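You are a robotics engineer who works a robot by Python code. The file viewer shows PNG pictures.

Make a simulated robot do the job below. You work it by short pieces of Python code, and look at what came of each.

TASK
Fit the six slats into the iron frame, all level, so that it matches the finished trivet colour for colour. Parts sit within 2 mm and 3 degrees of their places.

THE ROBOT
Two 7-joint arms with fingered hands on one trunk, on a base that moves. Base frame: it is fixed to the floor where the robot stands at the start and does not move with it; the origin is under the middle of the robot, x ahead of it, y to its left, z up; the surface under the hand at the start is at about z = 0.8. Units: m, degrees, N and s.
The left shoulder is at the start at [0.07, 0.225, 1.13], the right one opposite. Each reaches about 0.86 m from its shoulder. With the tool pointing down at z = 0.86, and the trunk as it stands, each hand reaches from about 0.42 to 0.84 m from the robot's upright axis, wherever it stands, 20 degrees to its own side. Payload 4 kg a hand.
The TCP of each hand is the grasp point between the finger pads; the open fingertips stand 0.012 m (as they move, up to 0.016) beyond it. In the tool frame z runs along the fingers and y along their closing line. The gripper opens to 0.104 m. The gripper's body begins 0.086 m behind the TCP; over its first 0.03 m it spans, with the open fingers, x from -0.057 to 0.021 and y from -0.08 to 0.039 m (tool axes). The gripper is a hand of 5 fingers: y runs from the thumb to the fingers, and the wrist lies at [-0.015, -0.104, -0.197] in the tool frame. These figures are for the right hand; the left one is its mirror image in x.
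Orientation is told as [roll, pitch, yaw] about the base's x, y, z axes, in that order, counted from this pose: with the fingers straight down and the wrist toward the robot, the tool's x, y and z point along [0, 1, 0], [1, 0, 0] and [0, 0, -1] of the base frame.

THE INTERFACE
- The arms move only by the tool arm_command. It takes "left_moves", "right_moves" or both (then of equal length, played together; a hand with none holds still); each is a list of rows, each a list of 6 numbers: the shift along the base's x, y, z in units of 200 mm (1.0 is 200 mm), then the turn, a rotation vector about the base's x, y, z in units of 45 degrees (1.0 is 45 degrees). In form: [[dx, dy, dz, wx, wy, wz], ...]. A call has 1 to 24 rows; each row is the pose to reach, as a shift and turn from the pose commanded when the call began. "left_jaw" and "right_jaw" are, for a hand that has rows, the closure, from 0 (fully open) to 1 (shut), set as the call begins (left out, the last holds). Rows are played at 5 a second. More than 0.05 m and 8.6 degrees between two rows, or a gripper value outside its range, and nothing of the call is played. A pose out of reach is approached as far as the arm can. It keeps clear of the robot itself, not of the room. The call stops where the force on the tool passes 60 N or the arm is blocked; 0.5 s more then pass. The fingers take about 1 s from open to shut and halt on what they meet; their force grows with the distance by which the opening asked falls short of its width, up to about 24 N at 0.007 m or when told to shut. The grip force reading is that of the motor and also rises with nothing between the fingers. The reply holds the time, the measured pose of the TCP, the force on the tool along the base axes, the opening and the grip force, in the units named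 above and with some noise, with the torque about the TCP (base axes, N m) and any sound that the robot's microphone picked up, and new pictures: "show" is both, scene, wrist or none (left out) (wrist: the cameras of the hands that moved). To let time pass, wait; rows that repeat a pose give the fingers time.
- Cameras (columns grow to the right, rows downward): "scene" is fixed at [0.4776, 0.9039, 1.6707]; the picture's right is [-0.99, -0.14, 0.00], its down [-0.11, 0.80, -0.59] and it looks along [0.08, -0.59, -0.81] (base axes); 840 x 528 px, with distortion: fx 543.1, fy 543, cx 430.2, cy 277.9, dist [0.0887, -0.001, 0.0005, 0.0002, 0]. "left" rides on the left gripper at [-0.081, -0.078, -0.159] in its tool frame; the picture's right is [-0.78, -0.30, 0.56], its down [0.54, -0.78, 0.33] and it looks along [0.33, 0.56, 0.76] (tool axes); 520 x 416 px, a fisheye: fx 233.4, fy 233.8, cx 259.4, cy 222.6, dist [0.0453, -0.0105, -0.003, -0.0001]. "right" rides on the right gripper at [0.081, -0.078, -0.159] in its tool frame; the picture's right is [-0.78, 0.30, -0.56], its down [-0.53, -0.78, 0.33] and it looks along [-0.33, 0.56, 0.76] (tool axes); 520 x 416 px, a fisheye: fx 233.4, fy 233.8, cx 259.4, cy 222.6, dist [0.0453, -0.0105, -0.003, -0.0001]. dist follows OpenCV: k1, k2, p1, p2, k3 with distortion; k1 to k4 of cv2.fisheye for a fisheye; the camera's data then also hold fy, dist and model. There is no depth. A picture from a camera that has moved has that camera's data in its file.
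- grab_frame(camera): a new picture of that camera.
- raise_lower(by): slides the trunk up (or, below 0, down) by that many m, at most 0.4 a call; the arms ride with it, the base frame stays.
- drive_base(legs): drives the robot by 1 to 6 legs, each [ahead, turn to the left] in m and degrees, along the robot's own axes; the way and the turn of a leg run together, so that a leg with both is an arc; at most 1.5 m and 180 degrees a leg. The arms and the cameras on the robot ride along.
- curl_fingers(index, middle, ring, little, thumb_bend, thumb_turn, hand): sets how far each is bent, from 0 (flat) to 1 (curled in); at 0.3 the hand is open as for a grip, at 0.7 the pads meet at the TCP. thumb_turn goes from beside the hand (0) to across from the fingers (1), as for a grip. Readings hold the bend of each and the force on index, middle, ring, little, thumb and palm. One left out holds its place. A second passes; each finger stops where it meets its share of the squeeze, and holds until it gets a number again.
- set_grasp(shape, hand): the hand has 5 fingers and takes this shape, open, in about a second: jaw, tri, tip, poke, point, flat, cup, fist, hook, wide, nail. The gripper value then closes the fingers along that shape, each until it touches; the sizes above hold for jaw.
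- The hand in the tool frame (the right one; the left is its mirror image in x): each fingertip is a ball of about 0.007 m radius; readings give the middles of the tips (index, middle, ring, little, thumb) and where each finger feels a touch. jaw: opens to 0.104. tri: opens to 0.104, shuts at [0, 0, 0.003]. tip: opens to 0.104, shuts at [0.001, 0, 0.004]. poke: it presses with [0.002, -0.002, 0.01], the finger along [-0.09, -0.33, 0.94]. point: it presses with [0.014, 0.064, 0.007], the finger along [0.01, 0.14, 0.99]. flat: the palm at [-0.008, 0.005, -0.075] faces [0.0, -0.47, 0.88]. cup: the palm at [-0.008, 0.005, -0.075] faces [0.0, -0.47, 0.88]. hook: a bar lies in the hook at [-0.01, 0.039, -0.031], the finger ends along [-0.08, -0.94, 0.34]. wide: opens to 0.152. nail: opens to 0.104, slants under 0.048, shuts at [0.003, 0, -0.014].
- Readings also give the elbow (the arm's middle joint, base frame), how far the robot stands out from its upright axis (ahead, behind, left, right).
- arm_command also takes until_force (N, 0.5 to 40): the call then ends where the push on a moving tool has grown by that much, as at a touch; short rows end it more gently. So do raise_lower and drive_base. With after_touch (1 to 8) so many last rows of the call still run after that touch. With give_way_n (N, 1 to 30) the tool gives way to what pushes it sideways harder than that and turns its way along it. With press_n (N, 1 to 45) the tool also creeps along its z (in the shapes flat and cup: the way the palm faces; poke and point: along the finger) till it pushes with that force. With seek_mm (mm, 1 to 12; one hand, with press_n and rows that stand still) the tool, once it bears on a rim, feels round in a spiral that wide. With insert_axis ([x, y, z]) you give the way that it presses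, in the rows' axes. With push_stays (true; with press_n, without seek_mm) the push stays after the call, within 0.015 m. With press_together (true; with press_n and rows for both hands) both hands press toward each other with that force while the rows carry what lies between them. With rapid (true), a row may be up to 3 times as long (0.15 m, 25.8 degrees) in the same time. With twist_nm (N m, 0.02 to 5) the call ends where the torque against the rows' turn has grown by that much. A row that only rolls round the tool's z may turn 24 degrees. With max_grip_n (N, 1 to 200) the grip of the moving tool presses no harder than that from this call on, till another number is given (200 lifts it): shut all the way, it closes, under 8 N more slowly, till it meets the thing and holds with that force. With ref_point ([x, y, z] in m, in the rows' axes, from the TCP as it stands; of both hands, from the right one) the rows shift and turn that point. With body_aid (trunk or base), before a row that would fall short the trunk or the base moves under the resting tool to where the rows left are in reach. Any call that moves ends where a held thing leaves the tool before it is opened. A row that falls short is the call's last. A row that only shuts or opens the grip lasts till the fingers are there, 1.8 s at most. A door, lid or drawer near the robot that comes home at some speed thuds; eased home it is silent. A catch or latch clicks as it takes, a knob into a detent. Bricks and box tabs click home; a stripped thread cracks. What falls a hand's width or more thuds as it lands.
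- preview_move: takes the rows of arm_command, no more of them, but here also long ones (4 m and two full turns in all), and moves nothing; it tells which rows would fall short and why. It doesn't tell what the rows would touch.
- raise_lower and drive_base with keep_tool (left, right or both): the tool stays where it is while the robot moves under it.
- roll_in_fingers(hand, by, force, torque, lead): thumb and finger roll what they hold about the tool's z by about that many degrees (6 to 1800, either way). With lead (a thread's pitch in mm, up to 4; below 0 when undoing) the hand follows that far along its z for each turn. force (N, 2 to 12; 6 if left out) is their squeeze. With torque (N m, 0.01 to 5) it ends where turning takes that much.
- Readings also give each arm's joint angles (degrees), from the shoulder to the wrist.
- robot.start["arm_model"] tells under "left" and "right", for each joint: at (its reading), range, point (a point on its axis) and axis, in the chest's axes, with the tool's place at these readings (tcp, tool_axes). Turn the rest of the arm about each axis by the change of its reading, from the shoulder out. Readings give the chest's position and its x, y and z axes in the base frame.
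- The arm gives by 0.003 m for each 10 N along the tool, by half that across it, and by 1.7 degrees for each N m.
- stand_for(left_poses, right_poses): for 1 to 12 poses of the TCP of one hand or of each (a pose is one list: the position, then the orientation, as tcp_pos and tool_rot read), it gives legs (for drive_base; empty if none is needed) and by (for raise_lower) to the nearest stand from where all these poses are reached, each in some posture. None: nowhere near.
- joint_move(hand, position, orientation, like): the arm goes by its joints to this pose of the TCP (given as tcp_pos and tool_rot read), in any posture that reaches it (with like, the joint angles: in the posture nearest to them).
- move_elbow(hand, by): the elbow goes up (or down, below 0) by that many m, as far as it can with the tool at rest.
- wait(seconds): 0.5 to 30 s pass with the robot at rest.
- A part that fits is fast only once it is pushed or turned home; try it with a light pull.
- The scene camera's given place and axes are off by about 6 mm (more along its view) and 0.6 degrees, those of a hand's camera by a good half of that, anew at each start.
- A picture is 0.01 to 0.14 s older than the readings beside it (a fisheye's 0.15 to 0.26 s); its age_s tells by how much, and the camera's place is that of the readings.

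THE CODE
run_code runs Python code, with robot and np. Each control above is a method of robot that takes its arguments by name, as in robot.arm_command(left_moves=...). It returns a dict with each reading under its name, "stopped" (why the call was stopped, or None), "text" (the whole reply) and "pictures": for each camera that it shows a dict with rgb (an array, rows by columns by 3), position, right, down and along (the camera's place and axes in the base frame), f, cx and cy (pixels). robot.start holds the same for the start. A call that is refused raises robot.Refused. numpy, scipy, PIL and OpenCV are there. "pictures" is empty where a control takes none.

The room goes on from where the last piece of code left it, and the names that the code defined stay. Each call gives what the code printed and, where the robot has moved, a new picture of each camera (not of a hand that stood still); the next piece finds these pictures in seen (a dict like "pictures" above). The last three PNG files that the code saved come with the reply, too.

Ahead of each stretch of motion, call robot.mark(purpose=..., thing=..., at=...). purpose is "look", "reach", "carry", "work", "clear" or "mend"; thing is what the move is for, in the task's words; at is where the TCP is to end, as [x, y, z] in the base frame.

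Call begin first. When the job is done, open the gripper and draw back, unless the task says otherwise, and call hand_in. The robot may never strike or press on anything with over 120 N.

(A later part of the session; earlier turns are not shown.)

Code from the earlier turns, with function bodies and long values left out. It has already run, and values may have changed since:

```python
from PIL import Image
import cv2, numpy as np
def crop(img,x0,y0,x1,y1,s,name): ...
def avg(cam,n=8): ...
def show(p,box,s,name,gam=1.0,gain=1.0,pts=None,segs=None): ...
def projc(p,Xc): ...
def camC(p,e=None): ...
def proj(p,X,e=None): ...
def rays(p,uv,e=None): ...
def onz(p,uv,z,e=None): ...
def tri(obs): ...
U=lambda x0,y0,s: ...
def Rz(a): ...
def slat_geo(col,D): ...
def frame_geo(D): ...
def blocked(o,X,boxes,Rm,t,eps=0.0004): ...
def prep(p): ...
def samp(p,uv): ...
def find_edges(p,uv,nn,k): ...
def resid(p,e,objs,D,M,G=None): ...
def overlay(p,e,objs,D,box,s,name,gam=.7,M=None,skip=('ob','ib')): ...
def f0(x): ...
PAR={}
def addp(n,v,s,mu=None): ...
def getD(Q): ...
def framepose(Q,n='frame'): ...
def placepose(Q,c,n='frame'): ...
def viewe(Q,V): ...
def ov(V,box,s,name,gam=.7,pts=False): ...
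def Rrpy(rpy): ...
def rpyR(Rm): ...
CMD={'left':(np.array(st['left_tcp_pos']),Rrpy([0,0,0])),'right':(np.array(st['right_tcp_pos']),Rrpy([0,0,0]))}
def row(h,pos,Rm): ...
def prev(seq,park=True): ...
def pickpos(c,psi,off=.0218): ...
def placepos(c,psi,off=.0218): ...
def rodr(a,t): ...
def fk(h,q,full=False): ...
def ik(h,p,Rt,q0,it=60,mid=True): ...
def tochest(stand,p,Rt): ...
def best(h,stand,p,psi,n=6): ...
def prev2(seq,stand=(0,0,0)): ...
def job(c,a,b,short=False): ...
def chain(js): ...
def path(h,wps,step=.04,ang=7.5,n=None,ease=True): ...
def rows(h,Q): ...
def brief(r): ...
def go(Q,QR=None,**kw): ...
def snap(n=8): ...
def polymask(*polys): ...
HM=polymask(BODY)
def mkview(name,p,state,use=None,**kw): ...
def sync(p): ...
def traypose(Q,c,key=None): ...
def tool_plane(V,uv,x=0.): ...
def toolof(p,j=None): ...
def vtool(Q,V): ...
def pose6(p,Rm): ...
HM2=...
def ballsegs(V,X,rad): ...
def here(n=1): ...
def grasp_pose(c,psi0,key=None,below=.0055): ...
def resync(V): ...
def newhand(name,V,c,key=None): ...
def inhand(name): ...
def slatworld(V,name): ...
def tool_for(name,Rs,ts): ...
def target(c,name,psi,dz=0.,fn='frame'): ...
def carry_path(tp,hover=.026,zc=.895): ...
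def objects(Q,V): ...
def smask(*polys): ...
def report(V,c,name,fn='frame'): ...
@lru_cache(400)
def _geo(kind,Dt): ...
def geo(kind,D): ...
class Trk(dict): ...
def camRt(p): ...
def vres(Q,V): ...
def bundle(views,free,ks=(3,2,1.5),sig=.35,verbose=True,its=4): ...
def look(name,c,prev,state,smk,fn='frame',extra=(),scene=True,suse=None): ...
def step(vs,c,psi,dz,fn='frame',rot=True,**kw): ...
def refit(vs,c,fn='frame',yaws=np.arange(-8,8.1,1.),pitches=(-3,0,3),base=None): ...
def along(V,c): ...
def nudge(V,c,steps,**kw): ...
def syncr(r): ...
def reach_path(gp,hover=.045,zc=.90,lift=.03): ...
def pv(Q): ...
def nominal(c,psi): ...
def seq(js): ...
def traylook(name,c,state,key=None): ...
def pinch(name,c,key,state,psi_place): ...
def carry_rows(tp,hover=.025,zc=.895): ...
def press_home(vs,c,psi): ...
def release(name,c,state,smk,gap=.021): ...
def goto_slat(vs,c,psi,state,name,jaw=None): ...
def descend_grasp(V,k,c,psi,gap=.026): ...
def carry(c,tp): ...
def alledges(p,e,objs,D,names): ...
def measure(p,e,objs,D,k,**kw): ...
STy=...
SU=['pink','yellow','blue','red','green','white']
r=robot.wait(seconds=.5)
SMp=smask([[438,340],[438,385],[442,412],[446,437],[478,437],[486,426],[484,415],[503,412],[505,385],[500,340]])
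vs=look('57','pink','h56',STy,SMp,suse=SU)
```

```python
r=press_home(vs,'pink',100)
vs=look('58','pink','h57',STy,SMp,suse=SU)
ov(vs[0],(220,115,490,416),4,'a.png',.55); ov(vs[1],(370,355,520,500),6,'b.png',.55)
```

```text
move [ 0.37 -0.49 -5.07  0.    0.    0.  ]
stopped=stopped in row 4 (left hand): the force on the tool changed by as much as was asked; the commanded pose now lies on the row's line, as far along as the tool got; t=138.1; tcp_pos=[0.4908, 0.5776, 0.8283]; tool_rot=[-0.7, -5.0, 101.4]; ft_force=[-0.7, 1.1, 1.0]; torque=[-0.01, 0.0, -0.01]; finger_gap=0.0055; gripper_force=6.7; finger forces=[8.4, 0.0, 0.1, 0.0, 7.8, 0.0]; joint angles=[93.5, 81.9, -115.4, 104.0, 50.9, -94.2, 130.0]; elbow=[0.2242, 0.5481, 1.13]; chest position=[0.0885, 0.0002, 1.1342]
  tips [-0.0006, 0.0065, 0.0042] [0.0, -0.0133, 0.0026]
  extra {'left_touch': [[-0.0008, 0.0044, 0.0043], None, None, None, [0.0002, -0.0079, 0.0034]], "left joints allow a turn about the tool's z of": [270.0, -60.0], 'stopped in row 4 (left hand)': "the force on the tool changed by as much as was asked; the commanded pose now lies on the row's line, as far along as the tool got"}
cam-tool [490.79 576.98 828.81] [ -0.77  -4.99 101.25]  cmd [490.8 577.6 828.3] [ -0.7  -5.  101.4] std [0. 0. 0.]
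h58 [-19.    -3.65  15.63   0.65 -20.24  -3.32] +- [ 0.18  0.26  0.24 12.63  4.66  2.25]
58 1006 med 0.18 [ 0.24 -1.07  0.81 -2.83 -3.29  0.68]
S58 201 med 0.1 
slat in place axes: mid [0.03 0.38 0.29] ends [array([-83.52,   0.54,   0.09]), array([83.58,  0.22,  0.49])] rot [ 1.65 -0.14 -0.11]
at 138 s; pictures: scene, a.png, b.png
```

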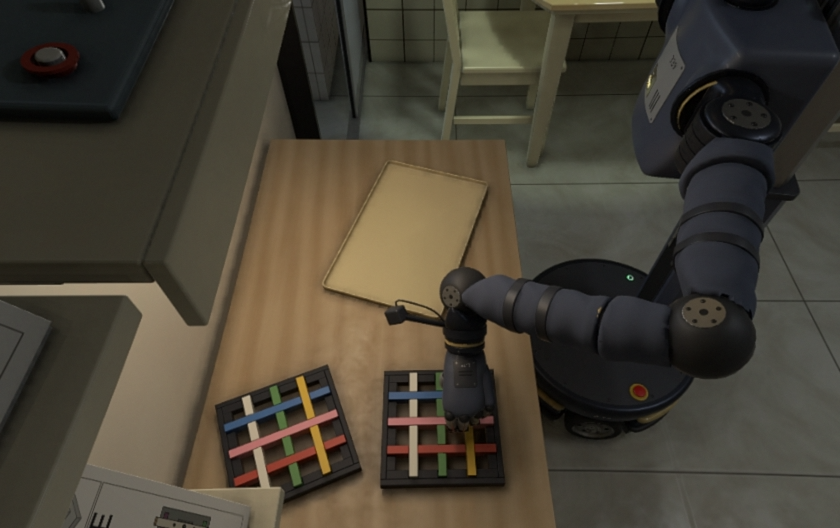

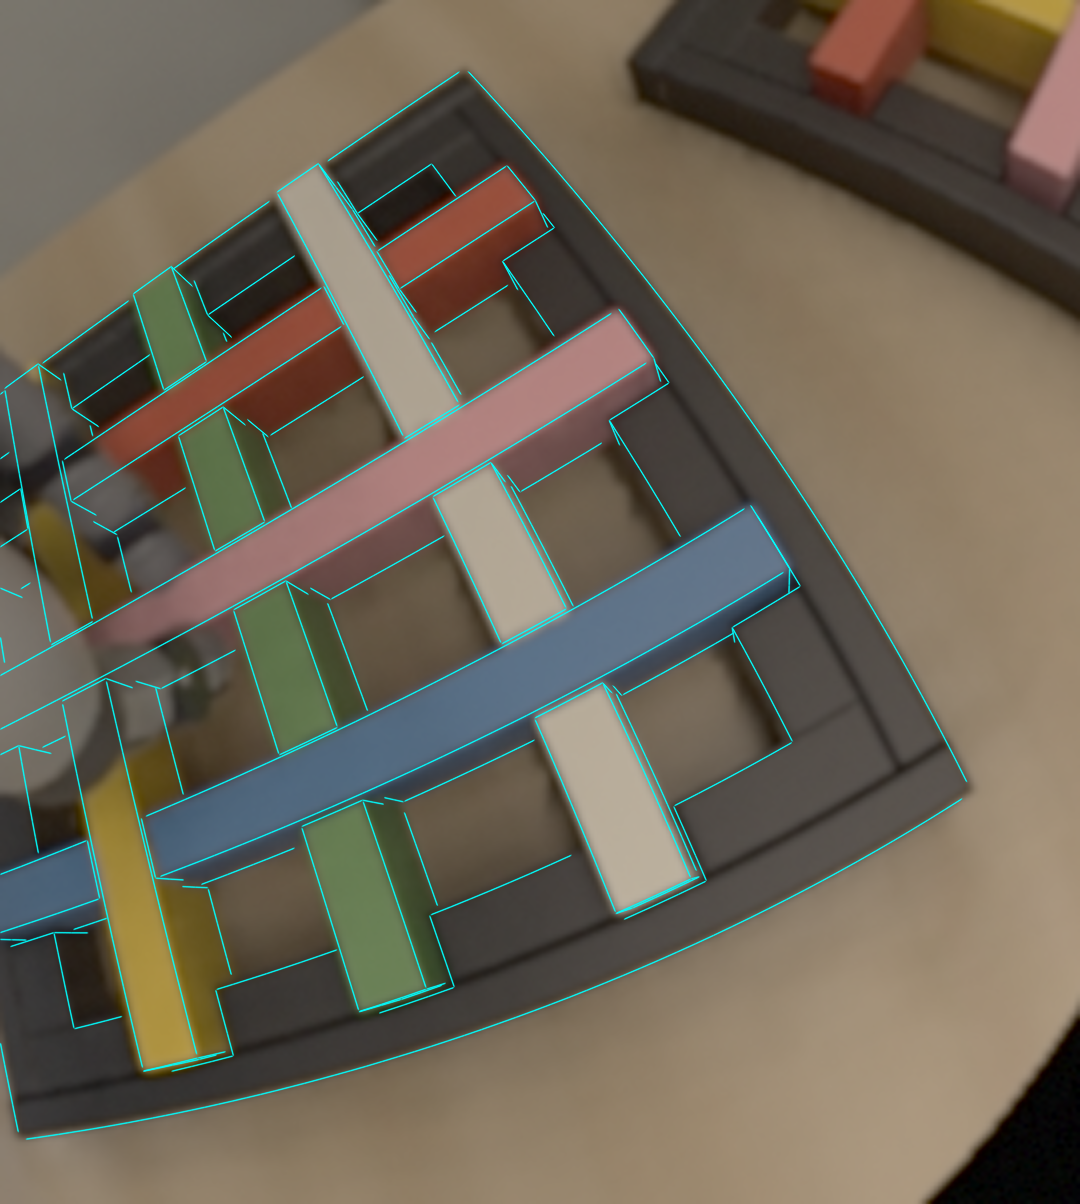

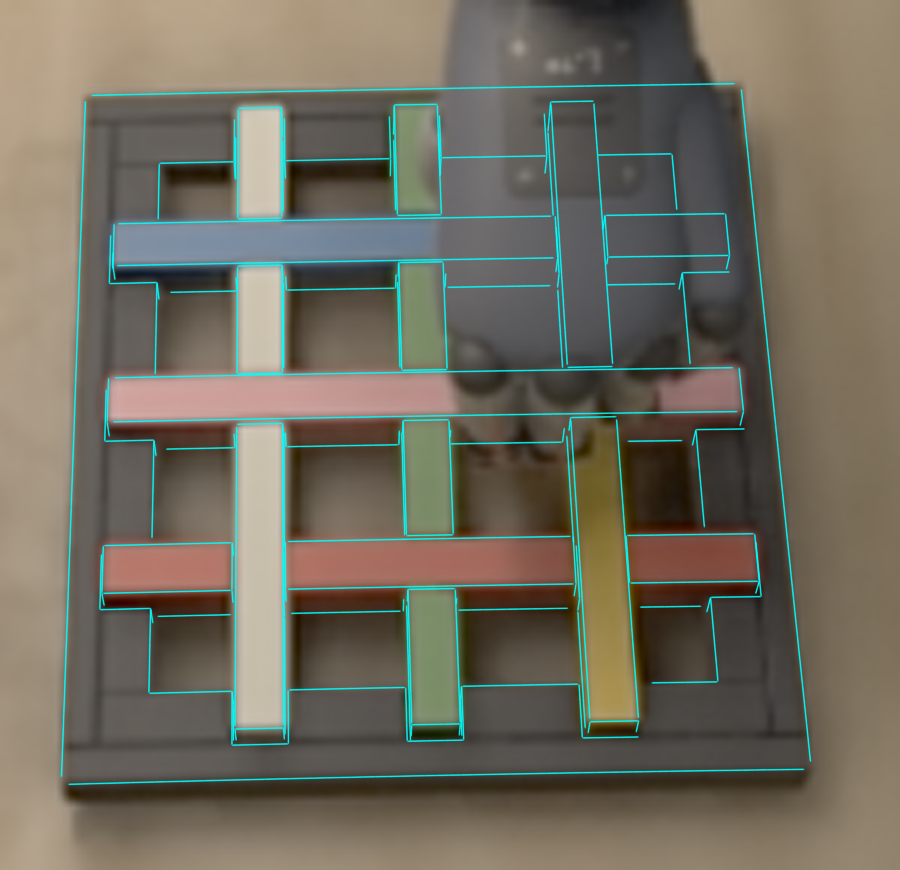

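```python
vs59,STp=release('59','pink',STy,SMp,gap=.019)
for c in ['green','red','white','blue','yellow','pink']: print(c,np.round(PAR['pl_'+c][:3]*1000,2),np.round(np.degrees(PAR['pl_'+c][3:]),2))
ov(vs59[0],(220,115,490,416),4,'a.png',.55)
```

```text
stopped=None; t=139.6; tcp_pos=[0.4908, 0.5766, 0.8272]; tool_rot=[-0.7, -5.0, 101.4]; ft_force=[0.2, 0.7, 1.0]; torque=[-0.03, 0.02, 0.0]; finger_gap=0.0196; gripper_force=0.2; finger forces=[0.0, 0.1, 0.0, 0.0, 0.0, 0.0]; joint angles=[93.4, 81.7, -115.4, 104.1, 50.9, -94.2, 130.2]; elbow=[0.2254, 0.5469, 1.1295]; chest position=[0.0887, 0.0003, 1.1342]
  tips [-0.0002, 0.0169, 0.0042] [0.0006, -0.0176, 0.0025]
  extra {'left_mean force': [-0.11, 0.1, 0.33], 'right_mean force': [0.07, -0.09, -0.2], "left joints allow a turn about the tool's z of": [270.0, -60.0]}
cam-tool [491.67 575.83 827.52] [ -0.85  -5.   101.28]  cmd [490.8 577.6 828.3] [ -0.7  -5.  101.4] std [0. 0. 0.]
pl_blue [ 0.11 -0.17  0.01 -8.59 -4.22 -0.2 ] +- [0.15 0.11 0.23 5.12 4.11 1.48]
pl_green [ 0.15 -0.3   0.03 -2.46  0.04  0.59] +- [0.22 0.12 0.17 4.13 0.98 1.26]
pl_yellow [  0.32  -0.03   0.75 -11.92  -8.13   7.38] +- [ 0.43  0.47  0.86 12.76 11.85  6.52]
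pl_red [ 0.15  0.09 -0.03  2.44  0.01 -1.14] +- [0.19 0.13 0.13 4.6  0.96 1.9 ]
pl_pink [ 0.11  0.17  0.03 11.51 -1.88 -2.03] +- [ 0.19  0.24  0.27 10.52  5.22  2.8 ]
pl_white [ 0.03 -0.54  0.07  0.9   0.08  2.  ] +- [0.28 0.12 0.18 4.92 0.99 1.2 ]
59 917 med 0.12 [-0.35 -0.52  0.39  0.05 -4.91  0.75]
S59 214 med 0.1 
green [ 0.15 -0.3   0.03] [-0.14  0.    0.03]
red [ 0.15  0.09 -0.03] [ 0.14  0.   -0.07]
white [ 0.03 -0.54  0.07] [0.05 0.   0.11]
blue [ 0.11 -0.17  0.01] [-0.49 -0.24 -0.01]
yellow [ 0.32 -0.03  0.75] [-0.68 -0.47  0.42]
pink [0.11 0.17 0.03] [ 0.66 -0.11 -0.12]
at 140 s; pictures: scene, left, a.png
```

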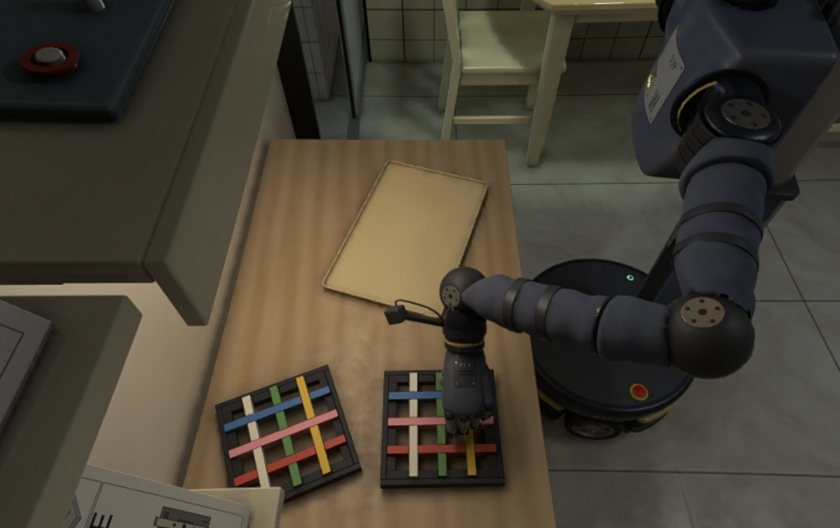

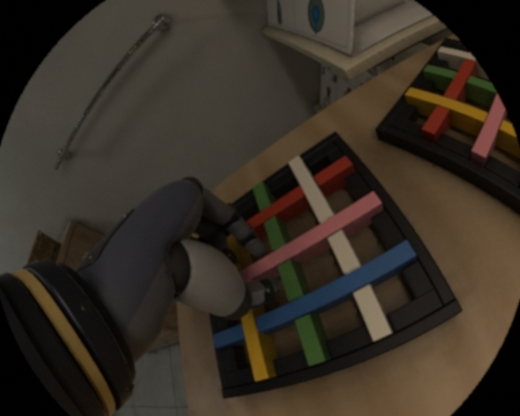

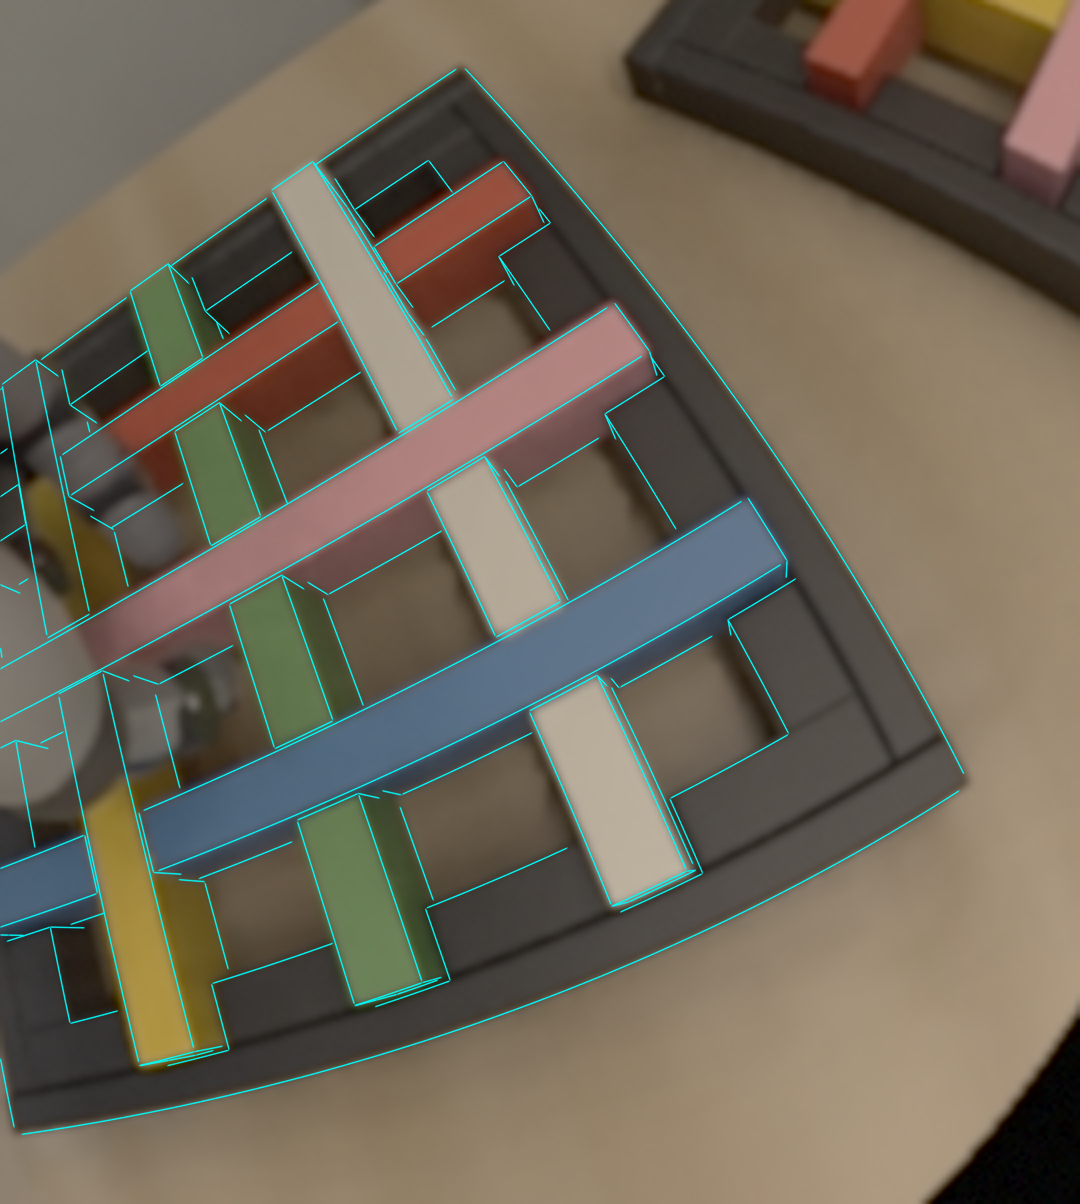

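```python
resync(vs59[0]); c0=pose6(*CMD['left'])
Q1=np.array([c0+[0,0,.012,0,0,0],c0+[0,0,.035,0,0,0]])
robot.mark(purpose='clear',thing='pink slat',at=[0.46,0.40,0.98])
r=go(Q1)
Q=path('left',[[c0[0]-.003,c0[1]-.02,c0[2]+.08,c0[3],c0[4],c0[5]-3],[0.46,0.40,0.98,0,0,75]])
t=robot.preview_move(left_moves=rows('left',Q))['text'].split('\n')[0]; print(len(Q),t)
if t.startswith('every'):
    r=go(Q,left_jaw=0.0)
Sp=avg('scene',10); show(Sp,(200,350,520,510),4,'b.png',gam=.6)
```

```text
stopped=None; t=140.5; tcp_pos=[0.489, 0.5762, 0.862]; tool_rot=[-0.7, -5.0, 101.4]; ft_force=[0.4, -0.5, -0.6]; torque=[0.02, 0.0, -0.01]; finger_gap=0.0196; gripper_force=0.1; finger forces=[0.0, 0.0, 0.0, 0.0, 0.0, 0.1]; joint angles=[96.3, 83.9, -112.1, 106.1, 51.6, -98.9, 126.3]; elbow=[0.2131, 0.552, 1.1324]; chest position=[0.0887, 0.0001, 1.1342]
  tips [-0.0002, 0.0169, 0.0042] [0.0006, -0.0176, 0.0025]
  extra {"left joints allow a turn about the tool's z of": [270.0, -60.0]}
7 every row is in reach
stopped=None; t=142.3; tcp_pos=[0.4622, 0.3986, 0.9802]; tool_rot=[-0.3, 0.1, 75.1]; ft_force=[-0.1, -0.1, 0.5]; torque=[-0.03, 0.01, -0.02]; finger_gap=0.1041; gripper_force=0.1; finger forces=[0.0, 0.0, 0.0, 0.0, 0.1, 0.1]; joint angles=[112.8, 80.5, -104.5, 136.6, 68.0, -115.4, 123.4]; elbow=[0.2275, 0.5496, 1.161]; chest position=[0.0886, 0.0005, 1.1343]
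  tips [0.0007, 0.0583, 0.0021] [0.0001, -0.0588, 0.0023]
  extra {"left joints allow a turn about the tool's z of": [280.0, -50.0]}
at 142 s; pictures: scene, left, b.png
```

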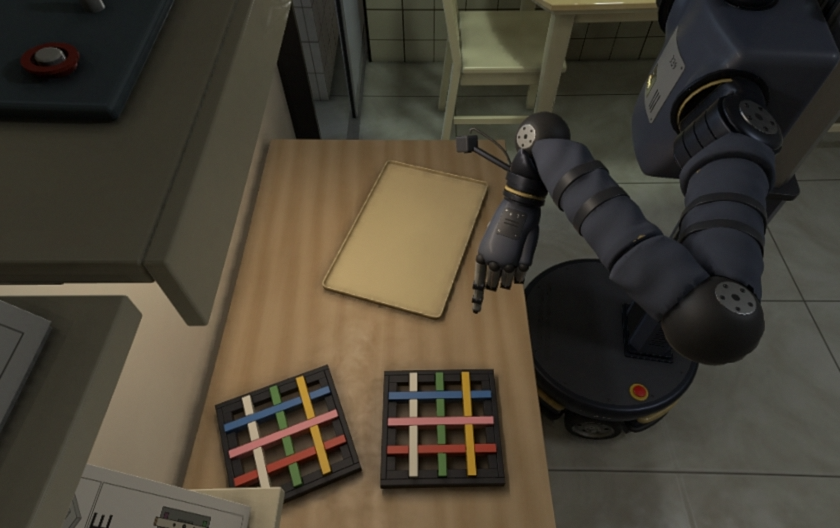

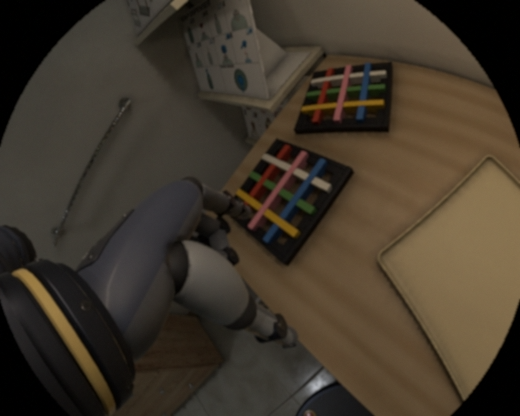

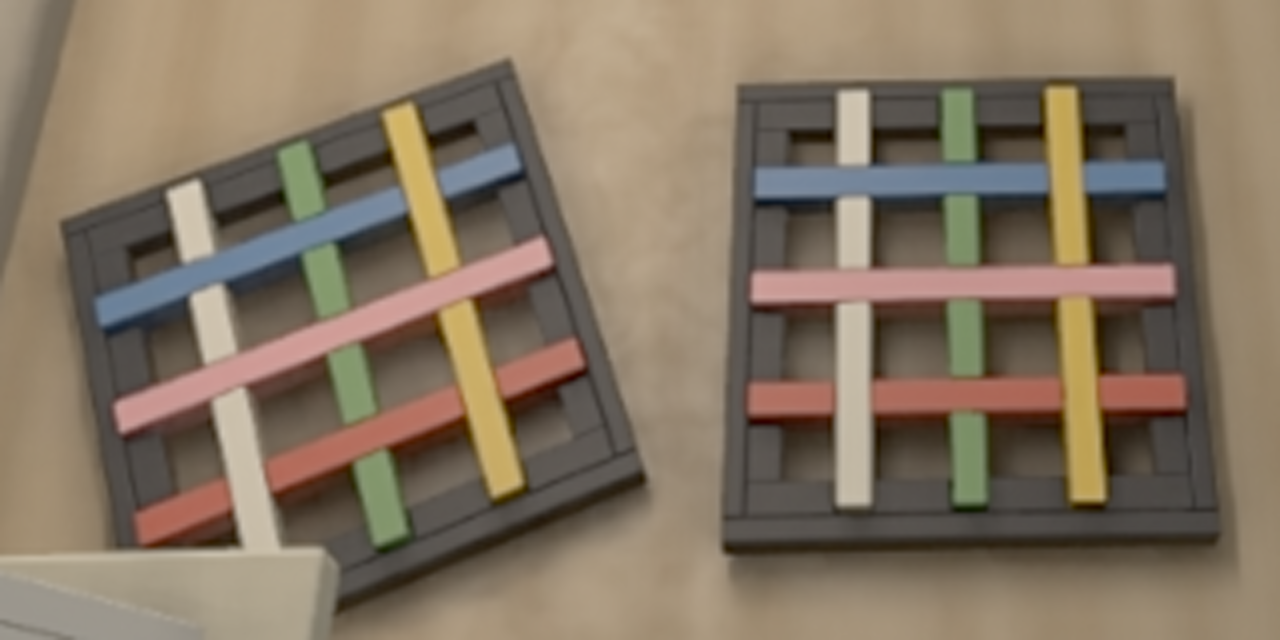

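```python
pl=['green','red','white','blue','yellow','pink']
p=snap(); p['mask']=HM2|HM
V=mkview('60',p,STp,use=['frame']+pl); Sp=avg('scene',12); Sp['mask']=smask([[0,0],[1,0],[1,1]])
VS=dict(cam='scene',p=Sp,state=STp,use=pl,name='S60')
for c in pl: addp('pl_'+c,np.zeros(6),[.001,.001,.002,.02,.02,.02])
bundle([V,VS]+vs59[:1],['j60','j59']+['pl_'+k for k in pl],ks=(3,2,1.5,1.2),verbose=False)
for c in pl: print(c,np.round(PAR['pl_'+c][:3]*1000,2),np.round(np.degrees(PAR['pl_'+c][3:]),2))
ov(VS,(370,355,520,500),6,'b.png',.55)
s0=robot.start['pictures']['scene']['rgb'].astype(float); s1=np.asarray(Sp['rgb'],float)
d=np.abs(s0*s1.mean()/s0.mean()-s1).max(2)
Image.fromarray(np.clip(d*5,0,255).astype('uint8')).save('a.png')
```

```text
cam-tool [462.6  398.33 979.31] [-0.45  0.11 75.04]  cmd [460. 400. 980.] [ 0.  0. 75.] std [0. 0. 0.]
green [ 0.2  -0.33  0.34] [-0.48 -0.01  0.03]
red [ 0.22  0.51 -0.02] [ 1.32 -0.1  -0.07]
white [ 0.38 -0.34  0.99] [ 0.33 -0.28  0.16]
blue [ 0.11 -0.21  0.1 ] [-0.49 -0.08 -0.05]
yellow [ 0.34 -0.49  0.07] [-0.74 -0.1   0.07]
pink [0.1  0.31 0.15] [ 0.97 -0.12 -0.13]
at 142 s; pictures: b.png, a.png
```

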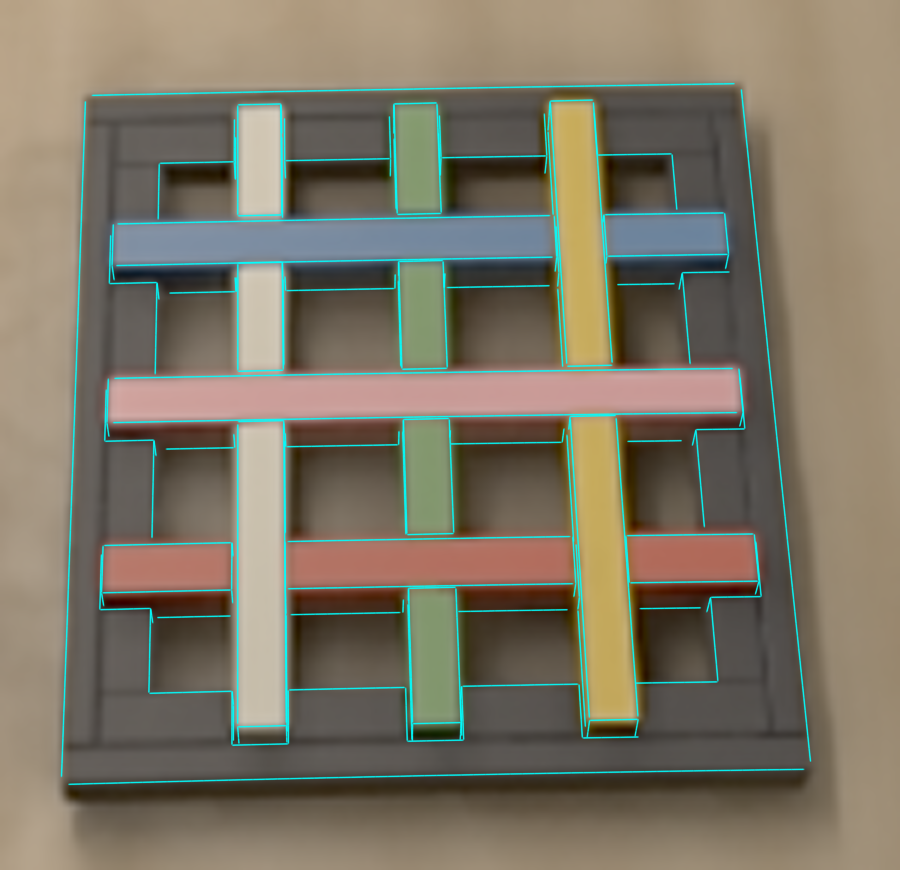

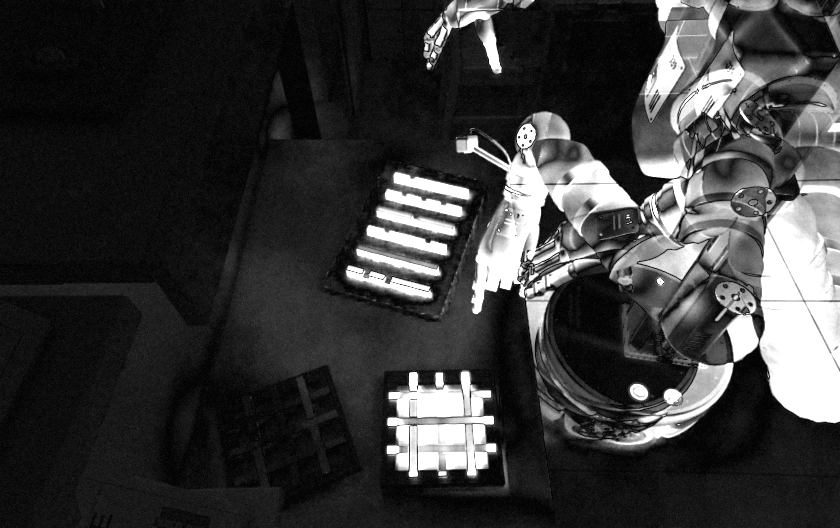

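Request:
hand_in()

```text
Handed in.
```

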